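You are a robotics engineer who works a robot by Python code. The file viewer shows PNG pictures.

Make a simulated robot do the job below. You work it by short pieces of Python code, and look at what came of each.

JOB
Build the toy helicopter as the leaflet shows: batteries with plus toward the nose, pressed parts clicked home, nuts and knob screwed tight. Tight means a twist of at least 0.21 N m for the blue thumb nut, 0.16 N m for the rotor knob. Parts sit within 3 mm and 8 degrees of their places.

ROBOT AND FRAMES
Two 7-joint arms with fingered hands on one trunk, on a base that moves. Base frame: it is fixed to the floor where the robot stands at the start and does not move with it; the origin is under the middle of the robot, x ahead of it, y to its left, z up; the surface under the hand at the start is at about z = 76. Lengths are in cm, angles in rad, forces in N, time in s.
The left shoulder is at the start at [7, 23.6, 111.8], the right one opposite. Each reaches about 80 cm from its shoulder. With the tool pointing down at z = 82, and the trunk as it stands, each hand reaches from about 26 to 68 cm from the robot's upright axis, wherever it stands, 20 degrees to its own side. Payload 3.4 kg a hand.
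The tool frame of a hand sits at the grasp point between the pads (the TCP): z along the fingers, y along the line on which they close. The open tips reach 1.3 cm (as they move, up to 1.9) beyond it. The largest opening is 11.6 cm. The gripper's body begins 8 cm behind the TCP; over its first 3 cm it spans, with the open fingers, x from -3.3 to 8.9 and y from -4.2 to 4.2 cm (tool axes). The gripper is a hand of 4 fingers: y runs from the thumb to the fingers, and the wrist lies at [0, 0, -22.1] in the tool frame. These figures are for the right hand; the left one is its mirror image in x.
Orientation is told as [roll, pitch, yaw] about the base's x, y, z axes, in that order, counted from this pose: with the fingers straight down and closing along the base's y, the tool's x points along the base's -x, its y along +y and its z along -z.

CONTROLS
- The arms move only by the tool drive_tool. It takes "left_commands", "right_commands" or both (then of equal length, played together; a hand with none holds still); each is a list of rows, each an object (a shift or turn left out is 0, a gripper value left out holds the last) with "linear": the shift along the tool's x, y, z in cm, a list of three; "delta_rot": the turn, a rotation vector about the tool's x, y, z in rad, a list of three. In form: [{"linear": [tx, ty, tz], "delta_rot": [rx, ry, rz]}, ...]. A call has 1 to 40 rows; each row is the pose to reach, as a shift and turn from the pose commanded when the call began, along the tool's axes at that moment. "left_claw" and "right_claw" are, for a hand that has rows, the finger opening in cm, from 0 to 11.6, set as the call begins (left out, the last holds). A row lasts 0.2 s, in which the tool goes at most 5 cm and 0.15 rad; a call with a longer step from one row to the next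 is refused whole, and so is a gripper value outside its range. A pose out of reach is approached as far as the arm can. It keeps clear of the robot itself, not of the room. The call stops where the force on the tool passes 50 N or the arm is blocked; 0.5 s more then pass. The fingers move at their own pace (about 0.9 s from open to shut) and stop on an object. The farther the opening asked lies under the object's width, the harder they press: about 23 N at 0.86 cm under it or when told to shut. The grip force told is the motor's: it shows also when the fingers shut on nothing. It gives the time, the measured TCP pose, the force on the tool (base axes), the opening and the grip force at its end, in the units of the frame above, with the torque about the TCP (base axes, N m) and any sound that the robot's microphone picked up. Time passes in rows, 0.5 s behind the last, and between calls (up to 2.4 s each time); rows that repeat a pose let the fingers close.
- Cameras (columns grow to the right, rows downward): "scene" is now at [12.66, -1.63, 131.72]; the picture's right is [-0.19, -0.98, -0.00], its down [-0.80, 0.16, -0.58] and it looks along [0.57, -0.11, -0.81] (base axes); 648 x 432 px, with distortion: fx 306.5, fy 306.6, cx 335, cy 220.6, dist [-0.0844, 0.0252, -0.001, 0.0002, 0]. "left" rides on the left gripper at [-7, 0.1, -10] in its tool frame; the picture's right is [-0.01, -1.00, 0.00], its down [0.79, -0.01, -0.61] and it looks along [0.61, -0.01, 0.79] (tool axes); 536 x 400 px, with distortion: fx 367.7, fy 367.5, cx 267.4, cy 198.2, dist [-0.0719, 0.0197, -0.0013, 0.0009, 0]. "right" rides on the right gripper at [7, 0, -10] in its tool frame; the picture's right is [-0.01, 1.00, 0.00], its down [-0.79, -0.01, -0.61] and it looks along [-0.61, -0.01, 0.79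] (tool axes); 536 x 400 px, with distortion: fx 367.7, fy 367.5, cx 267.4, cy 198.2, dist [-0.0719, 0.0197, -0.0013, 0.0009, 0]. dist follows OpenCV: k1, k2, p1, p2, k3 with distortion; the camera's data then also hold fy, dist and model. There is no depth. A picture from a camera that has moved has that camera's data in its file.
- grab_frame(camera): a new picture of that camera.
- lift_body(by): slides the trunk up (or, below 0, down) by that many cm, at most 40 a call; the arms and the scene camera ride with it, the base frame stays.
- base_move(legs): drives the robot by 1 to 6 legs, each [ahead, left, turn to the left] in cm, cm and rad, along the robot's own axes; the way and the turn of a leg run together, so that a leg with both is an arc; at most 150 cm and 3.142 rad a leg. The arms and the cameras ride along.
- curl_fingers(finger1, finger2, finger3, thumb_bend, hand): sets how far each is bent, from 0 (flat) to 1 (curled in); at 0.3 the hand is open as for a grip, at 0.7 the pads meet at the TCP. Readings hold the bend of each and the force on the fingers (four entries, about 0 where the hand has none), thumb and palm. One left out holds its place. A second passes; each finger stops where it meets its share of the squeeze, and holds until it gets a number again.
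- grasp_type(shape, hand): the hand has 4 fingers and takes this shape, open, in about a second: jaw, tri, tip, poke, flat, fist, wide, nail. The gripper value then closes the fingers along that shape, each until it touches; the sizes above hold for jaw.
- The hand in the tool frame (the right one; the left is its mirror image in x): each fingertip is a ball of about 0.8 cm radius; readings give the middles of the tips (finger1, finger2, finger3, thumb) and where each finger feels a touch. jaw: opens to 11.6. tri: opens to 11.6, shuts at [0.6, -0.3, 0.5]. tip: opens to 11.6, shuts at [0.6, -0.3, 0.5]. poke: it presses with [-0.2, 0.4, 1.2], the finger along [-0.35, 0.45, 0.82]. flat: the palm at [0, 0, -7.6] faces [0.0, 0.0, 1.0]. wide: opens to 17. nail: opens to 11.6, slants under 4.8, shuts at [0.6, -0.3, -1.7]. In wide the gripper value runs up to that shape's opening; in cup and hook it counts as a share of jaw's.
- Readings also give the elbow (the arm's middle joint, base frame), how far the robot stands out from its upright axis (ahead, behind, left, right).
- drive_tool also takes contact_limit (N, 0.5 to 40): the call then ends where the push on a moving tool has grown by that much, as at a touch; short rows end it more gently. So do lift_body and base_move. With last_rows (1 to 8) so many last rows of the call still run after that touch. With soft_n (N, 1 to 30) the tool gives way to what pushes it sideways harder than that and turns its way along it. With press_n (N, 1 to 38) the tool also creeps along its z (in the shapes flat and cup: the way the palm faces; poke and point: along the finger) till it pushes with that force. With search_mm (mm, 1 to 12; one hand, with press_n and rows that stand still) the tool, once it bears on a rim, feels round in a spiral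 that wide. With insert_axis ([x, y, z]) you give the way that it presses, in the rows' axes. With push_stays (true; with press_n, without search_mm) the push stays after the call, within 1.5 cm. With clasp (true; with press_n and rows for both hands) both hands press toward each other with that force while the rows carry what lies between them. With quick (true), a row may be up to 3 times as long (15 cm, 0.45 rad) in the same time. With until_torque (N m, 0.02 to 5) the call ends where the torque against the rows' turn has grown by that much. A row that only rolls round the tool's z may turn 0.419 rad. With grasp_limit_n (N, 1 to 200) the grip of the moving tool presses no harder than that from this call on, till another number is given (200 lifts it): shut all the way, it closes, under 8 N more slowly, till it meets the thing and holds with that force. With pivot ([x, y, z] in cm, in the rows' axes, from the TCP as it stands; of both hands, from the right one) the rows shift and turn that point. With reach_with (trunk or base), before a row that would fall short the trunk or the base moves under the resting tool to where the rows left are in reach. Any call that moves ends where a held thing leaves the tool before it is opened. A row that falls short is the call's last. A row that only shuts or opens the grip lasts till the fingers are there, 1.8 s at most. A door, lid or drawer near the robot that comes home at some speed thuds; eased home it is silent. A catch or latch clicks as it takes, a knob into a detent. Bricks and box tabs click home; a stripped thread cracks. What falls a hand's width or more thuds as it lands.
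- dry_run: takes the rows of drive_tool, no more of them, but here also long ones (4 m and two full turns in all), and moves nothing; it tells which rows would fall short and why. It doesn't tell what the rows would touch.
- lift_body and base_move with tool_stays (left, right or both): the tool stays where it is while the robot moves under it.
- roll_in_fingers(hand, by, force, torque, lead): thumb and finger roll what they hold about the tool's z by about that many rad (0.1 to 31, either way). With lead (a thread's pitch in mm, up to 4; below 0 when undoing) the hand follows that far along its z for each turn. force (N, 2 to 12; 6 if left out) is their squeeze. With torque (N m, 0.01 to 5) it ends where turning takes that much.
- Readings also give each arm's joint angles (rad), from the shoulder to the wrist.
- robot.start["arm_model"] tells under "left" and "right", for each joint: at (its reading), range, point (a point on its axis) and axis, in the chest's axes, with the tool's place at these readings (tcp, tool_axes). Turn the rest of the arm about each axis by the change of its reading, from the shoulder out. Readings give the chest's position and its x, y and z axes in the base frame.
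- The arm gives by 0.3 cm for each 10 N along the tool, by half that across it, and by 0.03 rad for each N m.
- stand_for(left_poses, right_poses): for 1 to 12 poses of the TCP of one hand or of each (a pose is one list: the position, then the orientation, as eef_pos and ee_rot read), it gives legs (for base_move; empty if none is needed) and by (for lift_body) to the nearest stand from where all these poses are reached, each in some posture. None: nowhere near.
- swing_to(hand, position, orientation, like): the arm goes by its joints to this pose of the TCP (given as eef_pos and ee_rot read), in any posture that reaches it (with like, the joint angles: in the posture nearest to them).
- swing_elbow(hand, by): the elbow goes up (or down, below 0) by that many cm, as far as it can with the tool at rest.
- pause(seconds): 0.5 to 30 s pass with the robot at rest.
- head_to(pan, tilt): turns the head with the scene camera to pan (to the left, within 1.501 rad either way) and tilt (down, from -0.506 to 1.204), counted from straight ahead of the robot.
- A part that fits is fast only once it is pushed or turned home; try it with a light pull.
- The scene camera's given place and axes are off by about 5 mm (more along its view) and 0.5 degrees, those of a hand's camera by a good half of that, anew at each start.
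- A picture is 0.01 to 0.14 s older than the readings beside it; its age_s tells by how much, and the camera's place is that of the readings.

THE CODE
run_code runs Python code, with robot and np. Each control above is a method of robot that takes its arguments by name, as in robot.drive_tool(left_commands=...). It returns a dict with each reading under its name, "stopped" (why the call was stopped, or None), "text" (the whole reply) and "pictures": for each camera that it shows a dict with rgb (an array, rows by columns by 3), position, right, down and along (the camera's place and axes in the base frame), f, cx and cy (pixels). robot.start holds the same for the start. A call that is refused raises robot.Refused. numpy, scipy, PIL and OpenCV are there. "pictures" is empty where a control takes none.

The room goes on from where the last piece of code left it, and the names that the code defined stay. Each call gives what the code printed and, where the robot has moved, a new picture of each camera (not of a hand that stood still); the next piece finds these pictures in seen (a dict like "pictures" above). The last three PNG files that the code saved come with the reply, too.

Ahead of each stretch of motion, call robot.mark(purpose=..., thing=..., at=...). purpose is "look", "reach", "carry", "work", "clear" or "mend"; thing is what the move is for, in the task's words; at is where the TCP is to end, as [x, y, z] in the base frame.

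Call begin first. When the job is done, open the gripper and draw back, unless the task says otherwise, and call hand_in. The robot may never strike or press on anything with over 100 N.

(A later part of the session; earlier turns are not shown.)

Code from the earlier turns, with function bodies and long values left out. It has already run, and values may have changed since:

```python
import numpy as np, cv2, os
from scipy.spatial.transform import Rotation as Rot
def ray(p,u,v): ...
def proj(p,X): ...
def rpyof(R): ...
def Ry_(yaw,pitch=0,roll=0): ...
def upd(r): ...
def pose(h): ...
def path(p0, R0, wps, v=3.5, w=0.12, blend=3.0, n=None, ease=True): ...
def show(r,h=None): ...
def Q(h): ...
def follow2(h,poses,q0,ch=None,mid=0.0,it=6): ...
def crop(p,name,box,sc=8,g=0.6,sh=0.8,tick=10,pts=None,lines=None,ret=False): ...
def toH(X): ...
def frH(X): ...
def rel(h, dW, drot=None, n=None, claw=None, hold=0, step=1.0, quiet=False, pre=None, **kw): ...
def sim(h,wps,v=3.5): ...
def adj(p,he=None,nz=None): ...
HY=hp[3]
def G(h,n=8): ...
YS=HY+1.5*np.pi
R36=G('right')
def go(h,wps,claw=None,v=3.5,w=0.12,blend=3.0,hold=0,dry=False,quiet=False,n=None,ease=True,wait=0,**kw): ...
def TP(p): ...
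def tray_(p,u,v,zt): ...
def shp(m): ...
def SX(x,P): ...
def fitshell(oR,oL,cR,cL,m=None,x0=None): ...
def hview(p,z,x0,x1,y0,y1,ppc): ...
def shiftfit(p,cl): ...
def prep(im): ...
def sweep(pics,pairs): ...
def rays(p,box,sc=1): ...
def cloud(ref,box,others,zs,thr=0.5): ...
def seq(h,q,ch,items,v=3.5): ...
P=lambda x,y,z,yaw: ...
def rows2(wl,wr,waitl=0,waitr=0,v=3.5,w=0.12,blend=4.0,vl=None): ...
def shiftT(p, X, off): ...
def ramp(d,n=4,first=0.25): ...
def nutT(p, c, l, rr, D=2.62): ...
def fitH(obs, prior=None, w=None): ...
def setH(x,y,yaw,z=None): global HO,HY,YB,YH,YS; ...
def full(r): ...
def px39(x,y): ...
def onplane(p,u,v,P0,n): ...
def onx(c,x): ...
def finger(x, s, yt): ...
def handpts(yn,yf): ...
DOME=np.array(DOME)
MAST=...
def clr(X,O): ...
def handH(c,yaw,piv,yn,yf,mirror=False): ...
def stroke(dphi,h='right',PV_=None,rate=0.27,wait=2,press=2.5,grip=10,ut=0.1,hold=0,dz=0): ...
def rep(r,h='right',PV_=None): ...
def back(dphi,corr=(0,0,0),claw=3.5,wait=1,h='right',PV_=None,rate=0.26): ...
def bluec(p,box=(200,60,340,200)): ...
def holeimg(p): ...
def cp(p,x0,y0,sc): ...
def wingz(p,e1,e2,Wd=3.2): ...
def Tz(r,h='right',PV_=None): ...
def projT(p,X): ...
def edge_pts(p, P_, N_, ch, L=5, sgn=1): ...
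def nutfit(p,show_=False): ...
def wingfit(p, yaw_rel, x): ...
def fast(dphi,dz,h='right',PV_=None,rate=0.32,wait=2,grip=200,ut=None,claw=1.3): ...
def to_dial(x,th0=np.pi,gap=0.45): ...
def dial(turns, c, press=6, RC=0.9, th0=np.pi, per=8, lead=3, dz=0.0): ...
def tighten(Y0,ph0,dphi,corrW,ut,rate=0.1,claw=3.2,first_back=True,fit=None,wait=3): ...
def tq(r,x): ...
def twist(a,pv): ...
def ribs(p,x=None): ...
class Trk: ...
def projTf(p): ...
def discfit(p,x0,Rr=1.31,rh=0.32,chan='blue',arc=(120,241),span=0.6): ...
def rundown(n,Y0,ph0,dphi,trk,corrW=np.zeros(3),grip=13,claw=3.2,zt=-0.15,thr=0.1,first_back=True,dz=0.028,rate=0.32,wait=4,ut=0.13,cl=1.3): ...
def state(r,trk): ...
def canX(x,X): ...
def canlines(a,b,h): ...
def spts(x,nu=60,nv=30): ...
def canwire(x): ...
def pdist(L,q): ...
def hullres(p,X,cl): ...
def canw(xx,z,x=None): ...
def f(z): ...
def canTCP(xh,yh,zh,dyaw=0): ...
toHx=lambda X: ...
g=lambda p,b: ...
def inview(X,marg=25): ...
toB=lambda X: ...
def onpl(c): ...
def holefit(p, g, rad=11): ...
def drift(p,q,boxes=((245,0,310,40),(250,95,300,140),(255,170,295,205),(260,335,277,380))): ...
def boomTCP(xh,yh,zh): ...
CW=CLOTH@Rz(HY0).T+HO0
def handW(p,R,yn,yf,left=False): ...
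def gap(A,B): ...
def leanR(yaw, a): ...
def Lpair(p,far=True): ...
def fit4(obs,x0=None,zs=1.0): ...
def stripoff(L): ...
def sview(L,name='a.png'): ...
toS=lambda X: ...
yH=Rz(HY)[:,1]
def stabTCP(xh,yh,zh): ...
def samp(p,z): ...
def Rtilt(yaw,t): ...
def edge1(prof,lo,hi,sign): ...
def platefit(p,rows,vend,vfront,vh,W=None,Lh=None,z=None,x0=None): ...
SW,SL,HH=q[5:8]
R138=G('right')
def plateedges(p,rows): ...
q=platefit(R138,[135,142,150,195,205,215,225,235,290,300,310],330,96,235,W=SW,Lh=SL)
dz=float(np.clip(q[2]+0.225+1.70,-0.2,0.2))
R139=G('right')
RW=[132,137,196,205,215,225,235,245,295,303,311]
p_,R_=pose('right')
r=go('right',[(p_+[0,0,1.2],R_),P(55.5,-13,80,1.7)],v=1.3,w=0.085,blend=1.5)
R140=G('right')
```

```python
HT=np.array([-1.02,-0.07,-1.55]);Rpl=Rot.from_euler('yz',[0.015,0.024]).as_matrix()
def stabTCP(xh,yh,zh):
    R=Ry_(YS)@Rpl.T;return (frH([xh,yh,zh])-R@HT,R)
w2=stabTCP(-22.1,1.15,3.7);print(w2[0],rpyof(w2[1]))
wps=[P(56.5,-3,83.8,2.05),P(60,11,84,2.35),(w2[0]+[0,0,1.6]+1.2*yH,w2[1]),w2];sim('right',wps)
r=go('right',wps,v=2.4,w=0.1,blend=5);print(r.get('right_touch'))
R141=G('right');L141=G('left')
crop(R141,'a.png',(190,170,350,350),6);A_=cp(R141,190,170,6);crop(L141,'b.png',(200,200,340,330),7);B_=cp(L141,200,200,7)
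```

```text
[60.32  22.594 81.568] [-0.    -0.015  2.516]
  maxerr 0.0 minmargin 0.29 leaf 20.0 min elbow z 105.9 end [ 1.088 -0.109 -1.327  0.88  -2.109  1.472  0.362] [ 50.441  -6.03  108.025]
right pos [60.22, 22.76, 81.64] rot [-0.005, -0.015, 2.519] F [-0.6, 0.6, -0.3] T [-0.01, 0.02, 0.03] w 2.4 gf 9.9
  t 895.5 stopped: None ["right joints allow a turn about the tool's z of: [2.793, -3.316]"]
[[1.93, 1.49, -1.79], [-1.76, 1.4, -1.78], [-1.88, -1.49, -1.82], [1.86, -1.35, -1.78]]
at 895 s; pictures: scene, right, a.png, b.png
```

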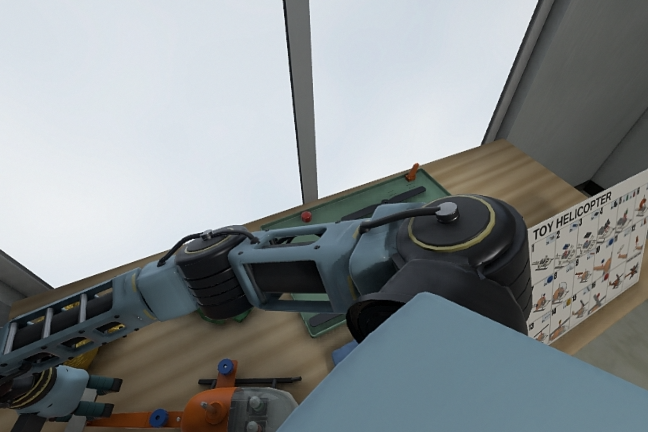

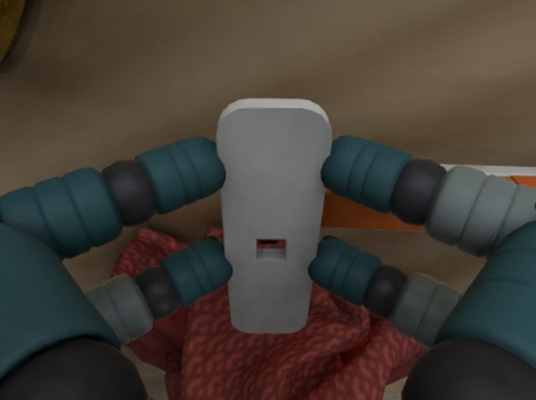

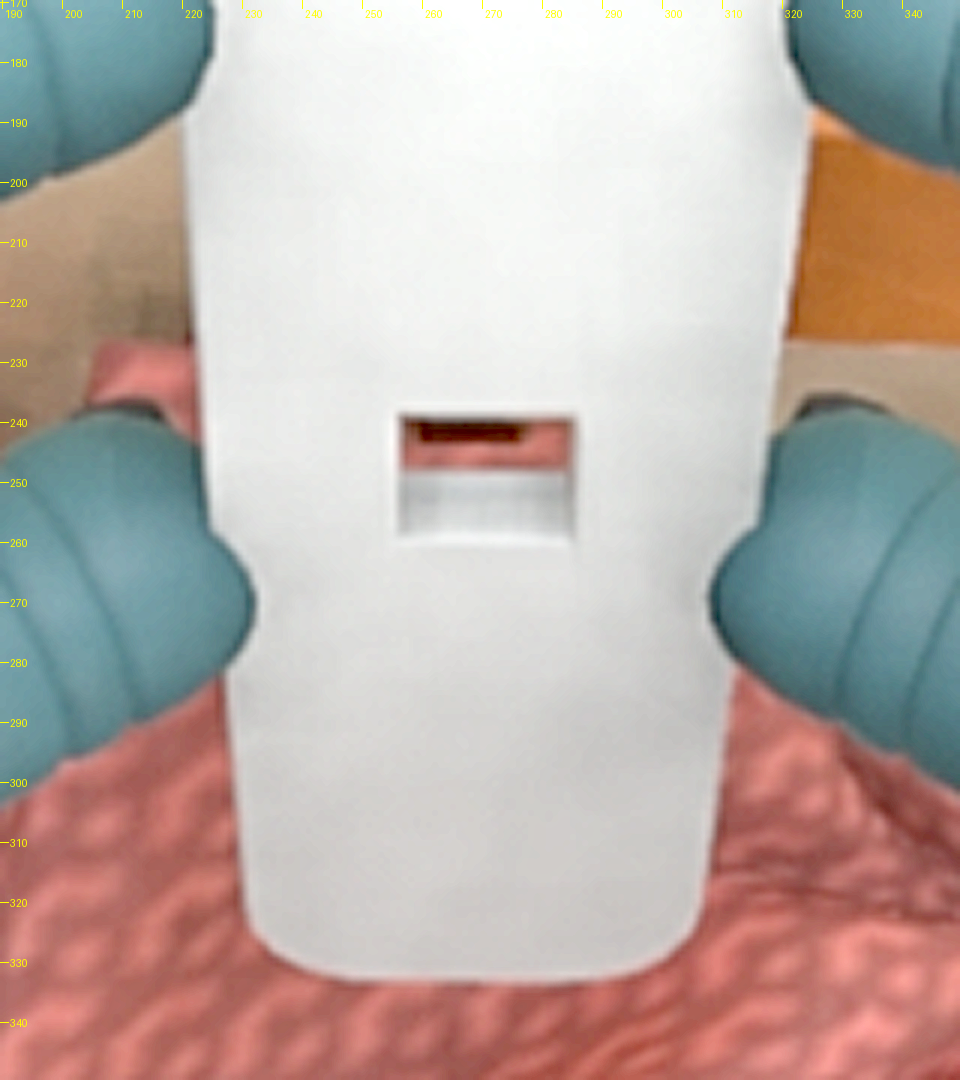

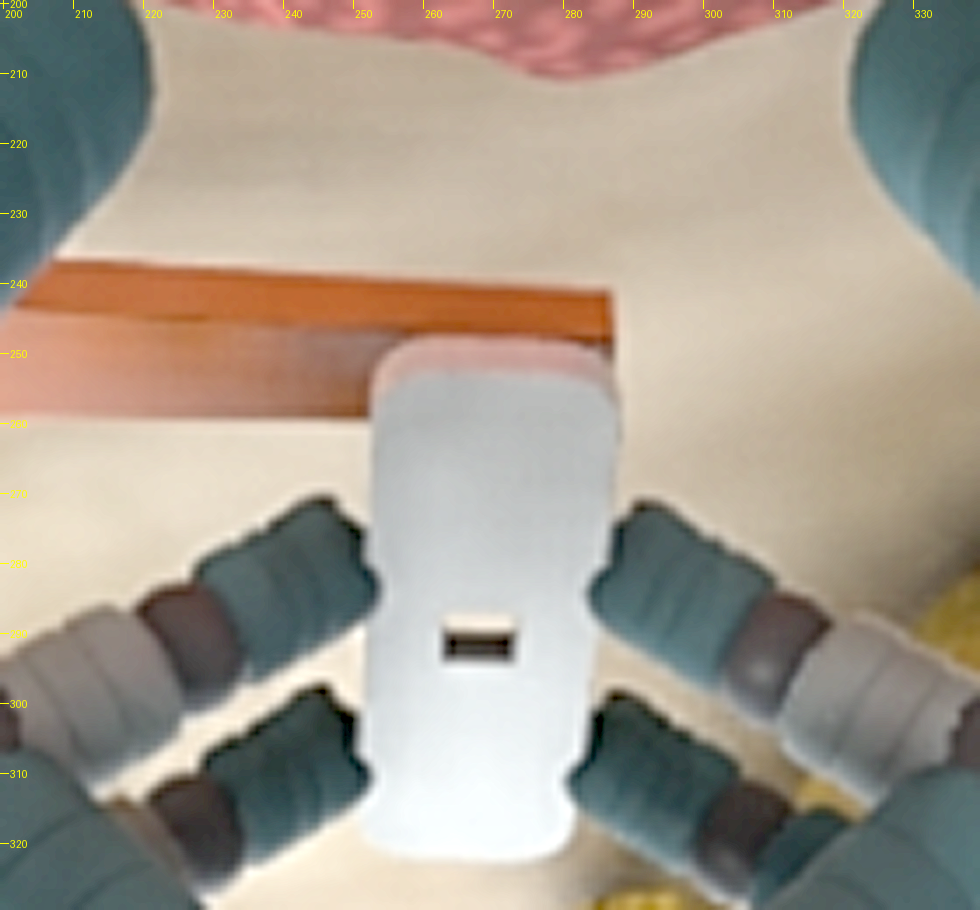

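```python
tp,tR=TP(R141);hT=tray_(*A_(488,478),-2.0);print('hole top',hT,tray_(*A_(488,413),-2.0),tray_(*A_(488,543),-2.0));hT=(tray_(*A_(488,413),-2.0)+tray_(*A_(488,543),-2.0))/2
Xh=tp+tR@hT;o,d=ray(*B_(479,638));e=(Xh-o)-d*((Xh-o)@d);Lc=adj(L141,None,np.r_[e,0,0,0]);print('shift',e)
best=[]
for zt in np.arange(-1.5,0.6,0.02):
    c=tray_(*A_(470,443),zt)+[0.31,0,0];uv=proj(Lc,tp+tR@c);best.append((abs(uv[1]-266.9),zt,c,uv))
_,zt,pT,uv=min(best,key=lambda t:t[0]);print(zt,pT,uv,'kin z',(tR.T@(frH([-22.1,0,2.65])-tp)))
print('peg width',np.linalg.norm(tray_(*A_(418,435),zt)-tray_(*A_(523,435),zt)))
# boom edges in the right picture for height and direction
crop(R141,'a.png',(310,140,536,250),5.5);C_=cp(R141,310,140,5.5)
```

```text
hole top [-1.002 -0.053 -2.   ] [-0.543 -0.052 -2.   ] [-1.485 -0.055 -2.   ]
shift [0.203 0.086 0.152]
-0.29999999999999893 [-2.094 -0.154 -0.3  ] [269.482 266.884] kin z [-1.96   0.128 -0.486]
peg width 0.642036662363493
at 895 s; pictures: a.png
```

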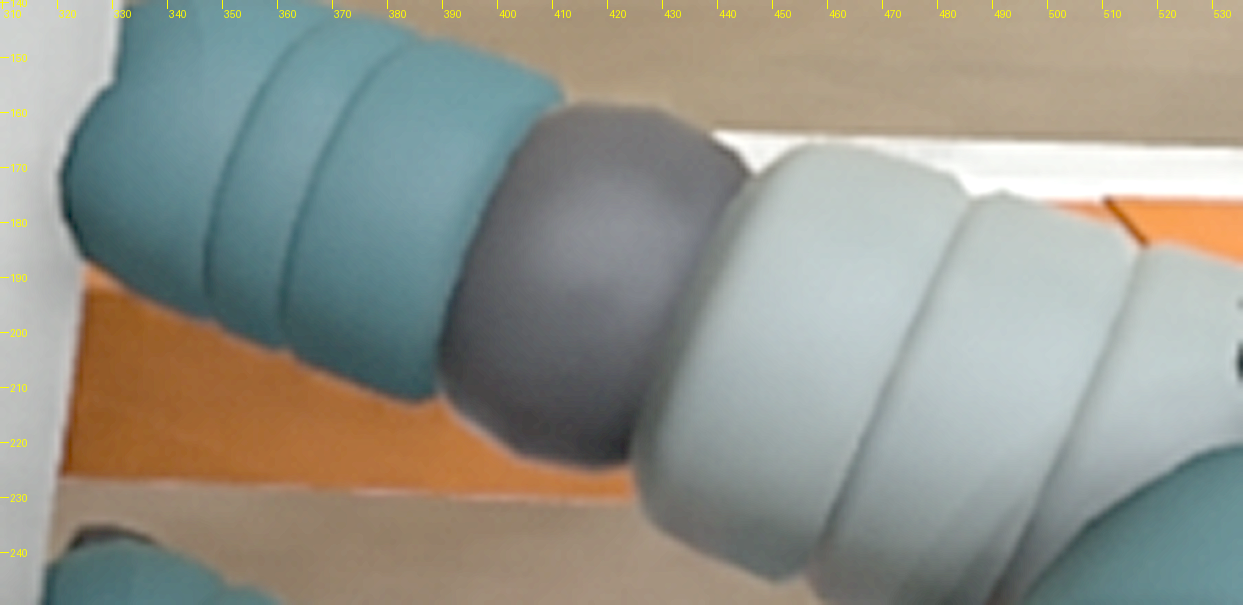

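```python
up=tR.T@np.array([0,0,1.]);print(up)
for zb_ in (1.15,1.35,1.55):
    nr=tray_(*C_(90,290),zb_);f1=tray_(*C_(65,480),zb_);f2=tray_(*C_(630,500),zb_);s1=tray_(*C_(715,130),zb_+1.5);s2=tray_(*C_(1240,147),zb_+1.5)
    print(zb_,'w %.2f centre %.2f'%(nr[0]-f1[0],(nr[0]+f1[0])/2),'far slope %.3f strip slope %.3f'%((f2[0]-f1[0])/(f2[1]-f1[1]),(s2[0]-s1[0])/(s2[1]-s1[1])),'peg',(tray_(*A_(470,443),zb_-1.63)+[0.32,0,0]).round(2),'step y',tray_(*C_(1105,200),zb_+1.0).round(2))
```

```text
[-0.015 -0.007 -1.   ]
1.15 w 1.75 centre -2.03 far slope -0.063 strip slope -0.041 peg [-1.91 -0.15 -0.48] step y [-1.15  9.81  2.15]
1.35 w 1.78 centre -2.19 far slope -0.063 strip slope -0.041 peg [-2.1  -0.15 -0.28] step y [-1.28  9.97  2.35]
1.55 w 1.81 centre -2.36 far slope -0.063 strip slope -0.041 peg [-2.3  -0.16 -0.08] step y [-1.42 10.13  2.55]
at 895 s; pictures: none, as the robot has not moved
```

```python
d=tR@(np.array([-2.10,-0.155,-0.3])-[-1.013,-0.054,-1.55]);print(d)
r=rel('right',d+[0,0,0.3],n=2,quiet=True)
R142=G('right');L142=G('left');tp2,tR2=TP(R142);print(tR2.T@(tp+tR@np.array([-2.10,-0.155,-0.3])-tp2))
crop(R142,'a.png',(190,170,400,350),5);C_=cp(R142,190,170,5);crop(L142,'b.png',(200,200,340,330),7);B_=cp(L142,200,200,7)
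```

```text
[-0.833  0.734 -1.233]
[-1.107 -0.219 -1.196]
at 897 s; pictures: scene, right, a.png, b.png
```

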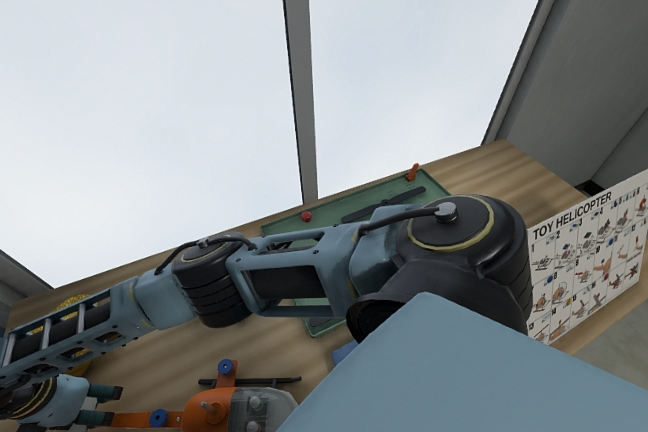

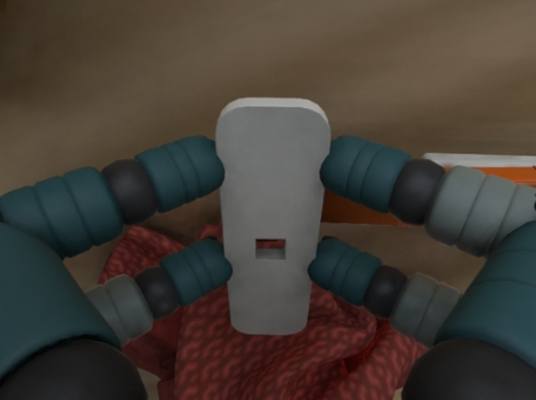

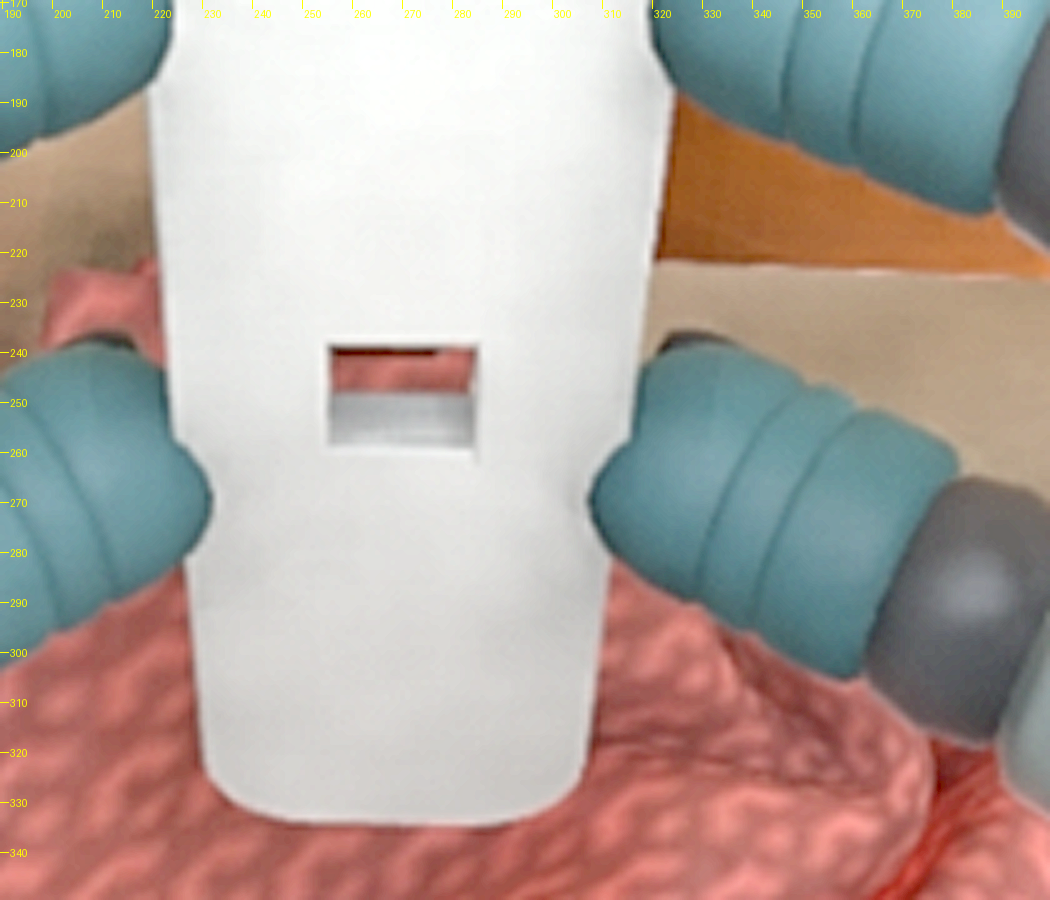

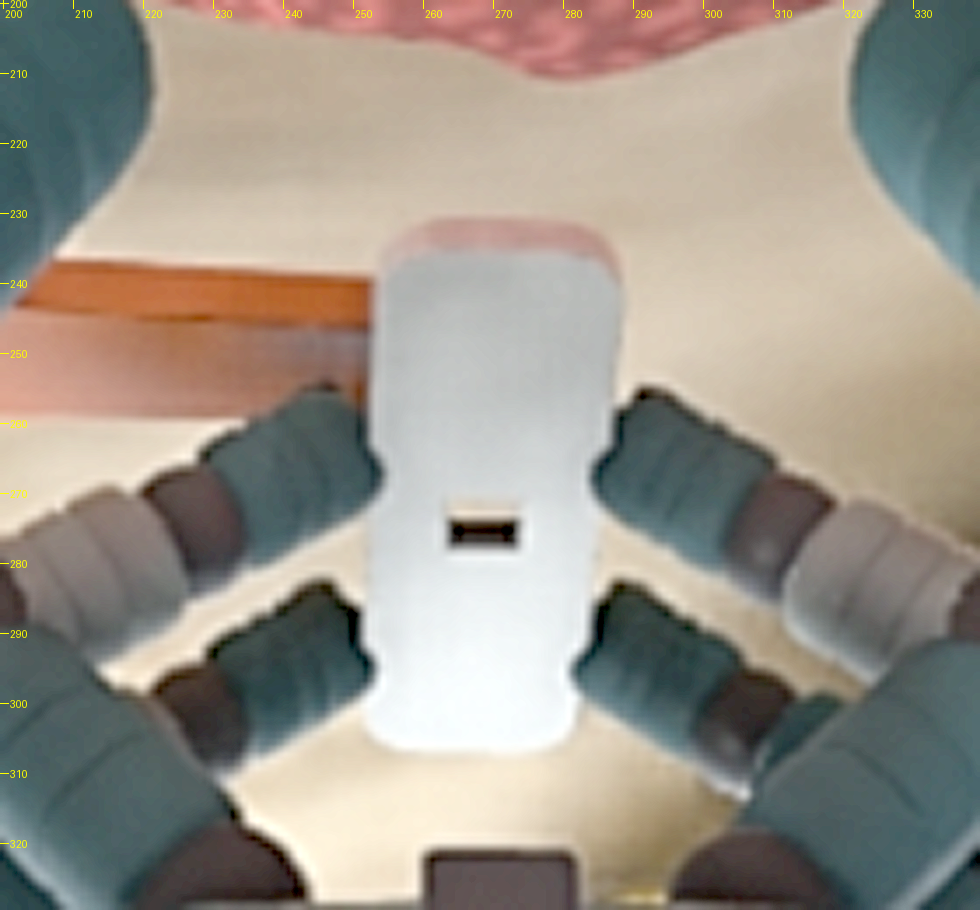

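```python
tp,tR=TP(R142);hT=(tray_(*C_(403,344),-2.0)+tray_(*C_(403,452),-2.0))/2
Xh=tp+tR@hT;o,d=ray(*B_(483,525.5));e=(Xh-o)-d*((Xh-o)@d);Lc=adj(L142,None,np.r_[e,0,0,0])
best=[]
for zt in np.arange(-1.7,0,0.02):
    c=tray_(*C_(438,356),zt)+[0.32,-0.32,0];uv=proj(Lc,tp+tR@c);best.append((abs(uv[1]-266.9),zt,c,uv))
_,zt,pT,uv=min(best,key=lambda t:t[0]);print(hT,pT,uv,'boom far edge',tray_(*C_(660,261),zt+1.63)[0]+0.9-0.025)
dxy=np.array([0.5*(pT[0]+tray_(*C_(660,261),zt+1.63)[0]+0.875)-hT[0],pT[1]-hT[1],0]);print(dxy)
d=tR@dxy*[1,1,0]
r=rel('right',d+[0,0,-1.45],n=7,pre=d,contact_limit=2.5)
R143=G('right');L143=G('left');print(r.get('right_touch'))
crop(R143,'a.png',(190,170,400,350),5);crop(L143,'b.png',(200,200,340,330),7)
```

```text
[-1.011 -0.076 -2.   ] [-1.092 -0.159 -1.2  ] [269.531 266.797] boom far edge -1.1332106226592913
[-0.101 -0.084  0.   ]
right pos [59.55, 23.55, 79.33] rot [-0.002, -0.015, 2.517] F [0.1, 0.2, 0.1] T [-0.01, 0.03, -0.05] w 2.35 gf 10.0
  t 899.5 stopped: stopped in row 8 (right hand): the force on the tool changed by as much as was asked; the commanded pose now lies on the row's line, as far along as the tool got ["right joints allow a turn about the tool's z of: [2.793, -3.316]", "stopped in row 8 (right hand): the force on the tool changed by as much as was asked; the commanded pose now lies on the row's line, as far along as the tool got"]
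  tips [[1.89, 1.96, -1.74], [-1.95, 1.87, -1.83], [-1.94, -1.97, -1.78], [1.95, -1.89, -1.78]] ff [8.1, 8.9, 8.1, 0.0, 8.4, 0.0]
[[1.92, 1.45, -1.8], [-1.76, 1.45, -1.85], [-1.96, -1.4, -1.8], [1.92, -1.35, -1.77]]
at 899 s; pictures: scene, right, a.png, b.png
```

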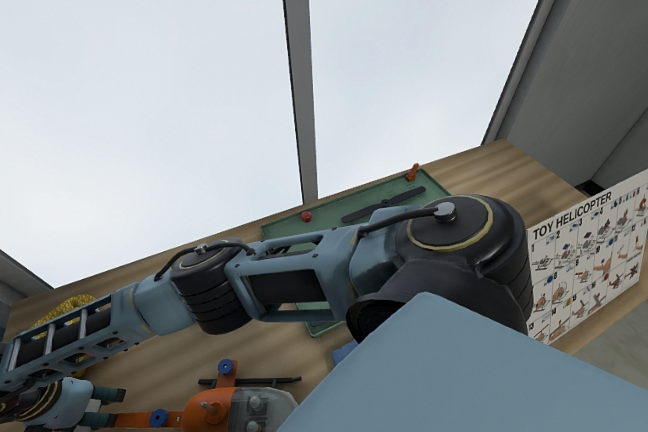

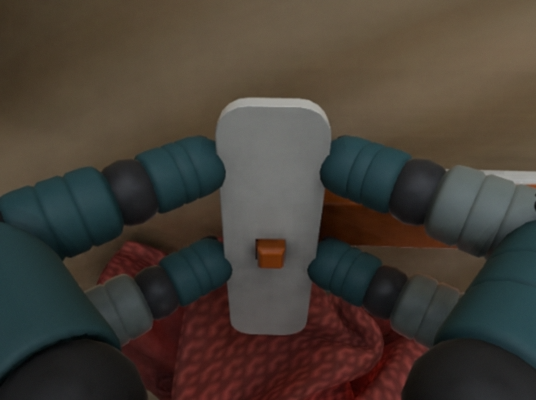

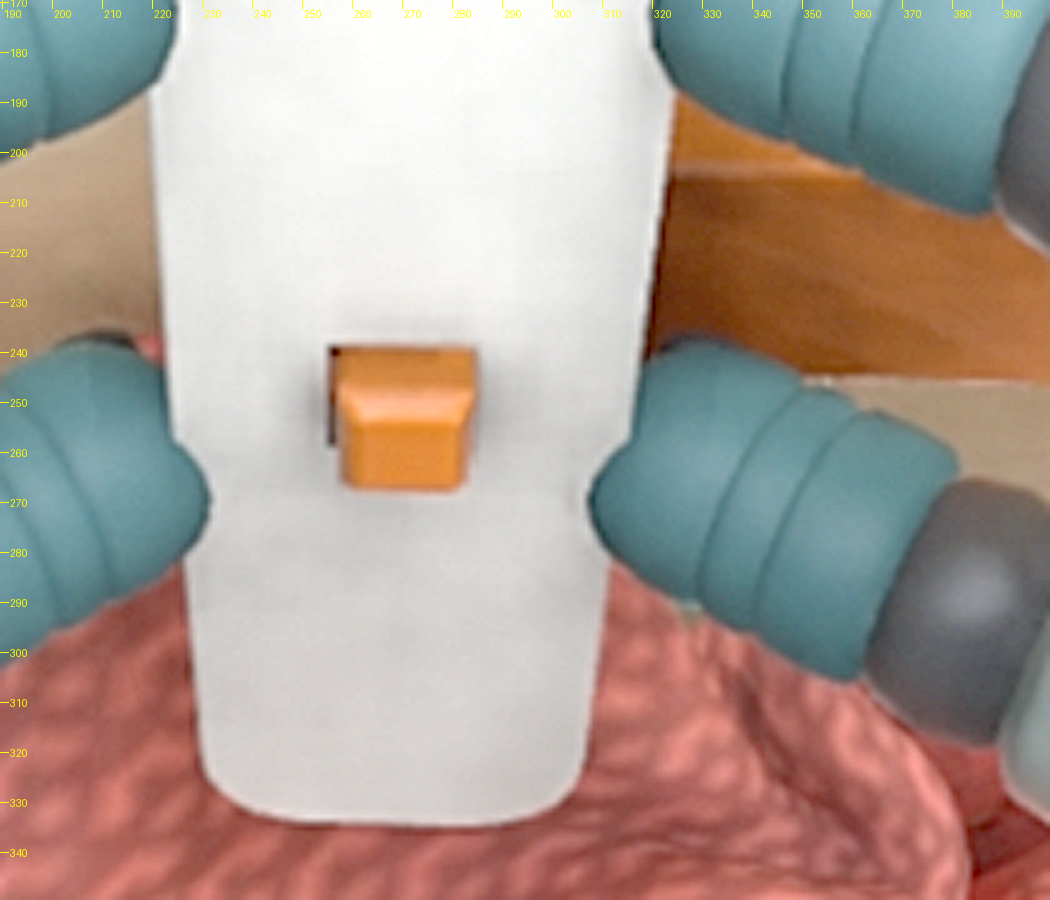

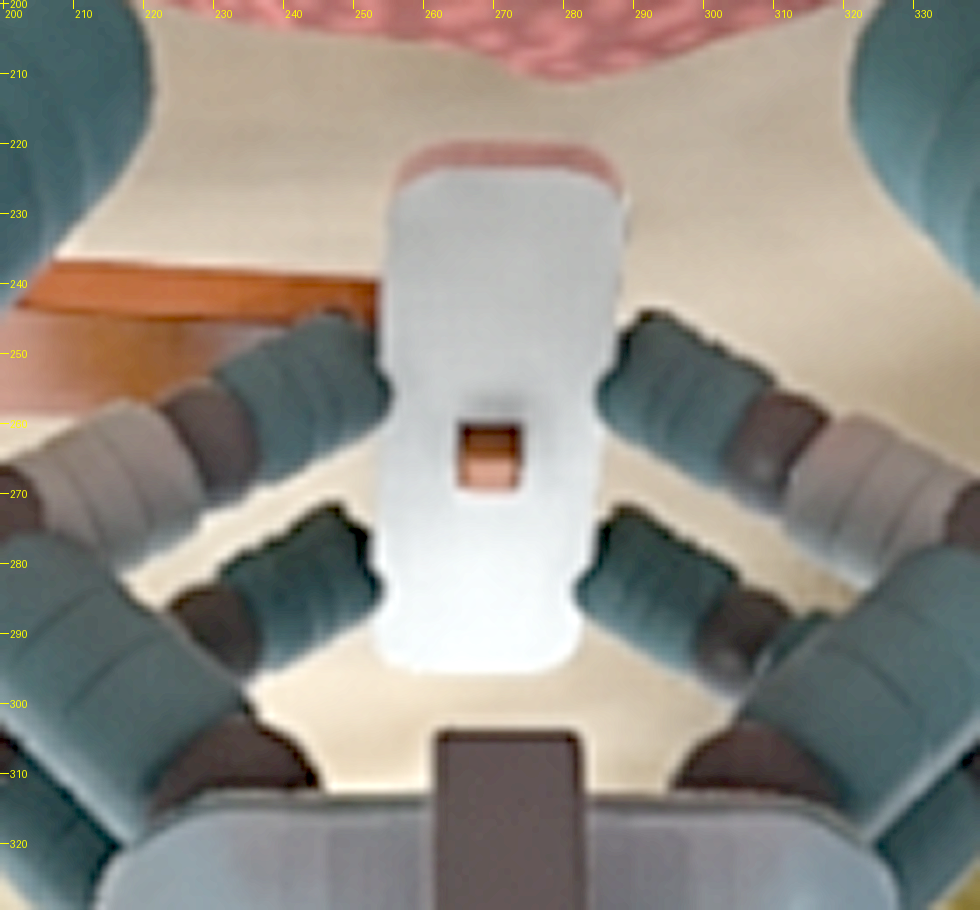

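```python
tp,tR=TP(R143);PEG=tp+tR@np.array([-1.01,-0.04,-2.42]);print('peg top',PEG,toH(PEG))
YB=HY+2*np.pi
pl,Rl=pose('left');print(Q('left'),robot.start['arm_model']['left']['range'])
for lean in (0.0,0.12):
    R=leanR(YB,lean);t=frH([-14.2,0,0.55])-R@[0,0,0.45]
    wl=[(frH([-17,-6,12]),Ry_(3.4)),(t+[0,0,6],R),(t,R)]
    o=follow2('left',path(pl,Rl,wl),Q('left'));print(lean,max(x[1] for x in o),min(x[2] for x in o),o[-1][0])
    Rr0=Ry_(YB);tr=frH([-22.5,0,4.85])-Rr0@[-1.81,0,0.45]
    XL=handW(t,R,2.4,2.4,True);XH=XL.copy();XH[:,:3]=toH(XL[:,:3])
    print('  gap to right',gap(XL,handW(tr,Rr0,1.0,1.0)),'dome',clr(XH,DOME),'mast',clr(XH,MAST),'cloth',clr(XL,CW))
    a=rows2(wl,[(pose('right')[0]+[0,0,6],pose('right')[1]),P(60,-5,92,2.5)],waitl=8);print(robot.dry_run(**a)['text'][:600])
```

```text
peg top [58.667 24.234 81.775] [-22.361  -0.16    2.342]
[ 1.522  1.089 -1.662  2.162 -1.672  1.47   1.686] [[-1.15192, 2.96706], [-0.40143, 2.56563], [-2.56563, 2.56563], [0.03491, 2.51327], [-2.86234, 2.86234], [-2.00713, 2.00713], [-3.00197, 3.00197]]
0.0 0.04946181471173544 0.020000000000000018 [ 0.521  0.134 -0.84   1.597 -2.66   1.844  2.982]
  gap to right 2.229257347914965 dome 3.2437030666104083 mast 5.70820629516742 cloth 1.9243400836303262
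every row is in reach
left fingertips at the last pose, as now bent (base frame): [[54.9, 14.5, 79.9], [57.2, 17.4, 80.0], [53.0, 20.6, 80.0], [50.7, 17.6, 80.0]]
right fingertips at the last pose, as now bent (base frame): [[60.2, -7.8, 93.9], [57.2, -5.4, 93.9], [59.5, -2.3, 93.9], [62.5, -4.7, 93.9]]
0.12 0.28123326623211625 0.020000000000000018 [ 0.452  0.096 -0.84   1.651 -2.842  1.861  2.982]
  gap to right 4.2786547433549424 dome 1.7662663066297308 mast 4.4705093673193534 cloth 1.751080887405344
every row is in reach
left fingertips at the last pose, as now bent (base frame): [[54.9, 14.5, 79.7], [57.2, 17.4, 80.2], [53.0, 20.6, 80.3], [50.7, 17.6, 79.8]]
right fingertips at the last pose, as now bent (base frame): [[60.2, -7.8, 93.9], [57.2, -5.4, 93.9], [59.5, -2.3, 93.9], [62.5, -4.7, 93.9]]
at 899 s; pictures: scene
```

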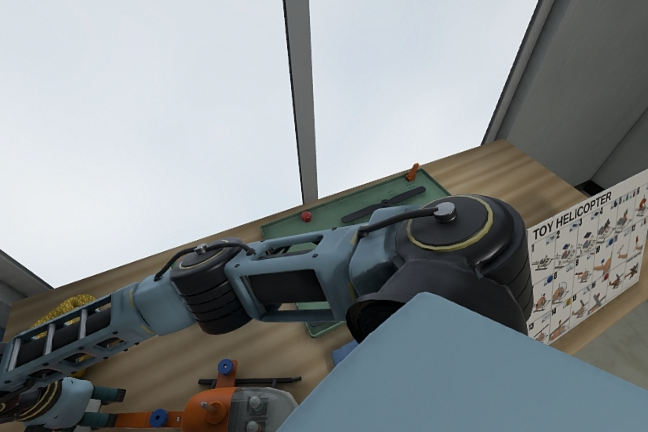

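```python
p_,R_=pose('right');robot.mark(purpose='clear',thing='white stabiliser',at=[float(v) for v in p_+[0,0,6]])
r=go('right',[(p_+[0,0,2.5],R_),(p_+[0.5,-1,6],R_)],claw=3.8,wait=3,v=2.2)
R144=G('right');L144=G('left');crop(R144,'a.png',(190,60,400,260),5);crop(L144,'b.png',(200,190,340,320),7)
crop(R36,'c.png',(205,225,300,345),9);C_=cp(R36,205,225,9)
```

```text
right pos [59.95, 22.56, 85.43] rot [-0.006, -0.013, 2.518] F [-0.4, 0.0, -0.6] T [0.04, 0.02, -0.03] w 3.72 gf 0.0
  t 902.1 stopped: None ["right joints allow a turn about the tool's z of: [2.793, -3.491]"]
at 902 s; pictures: scene, right, a.png, b.png, c.png
```

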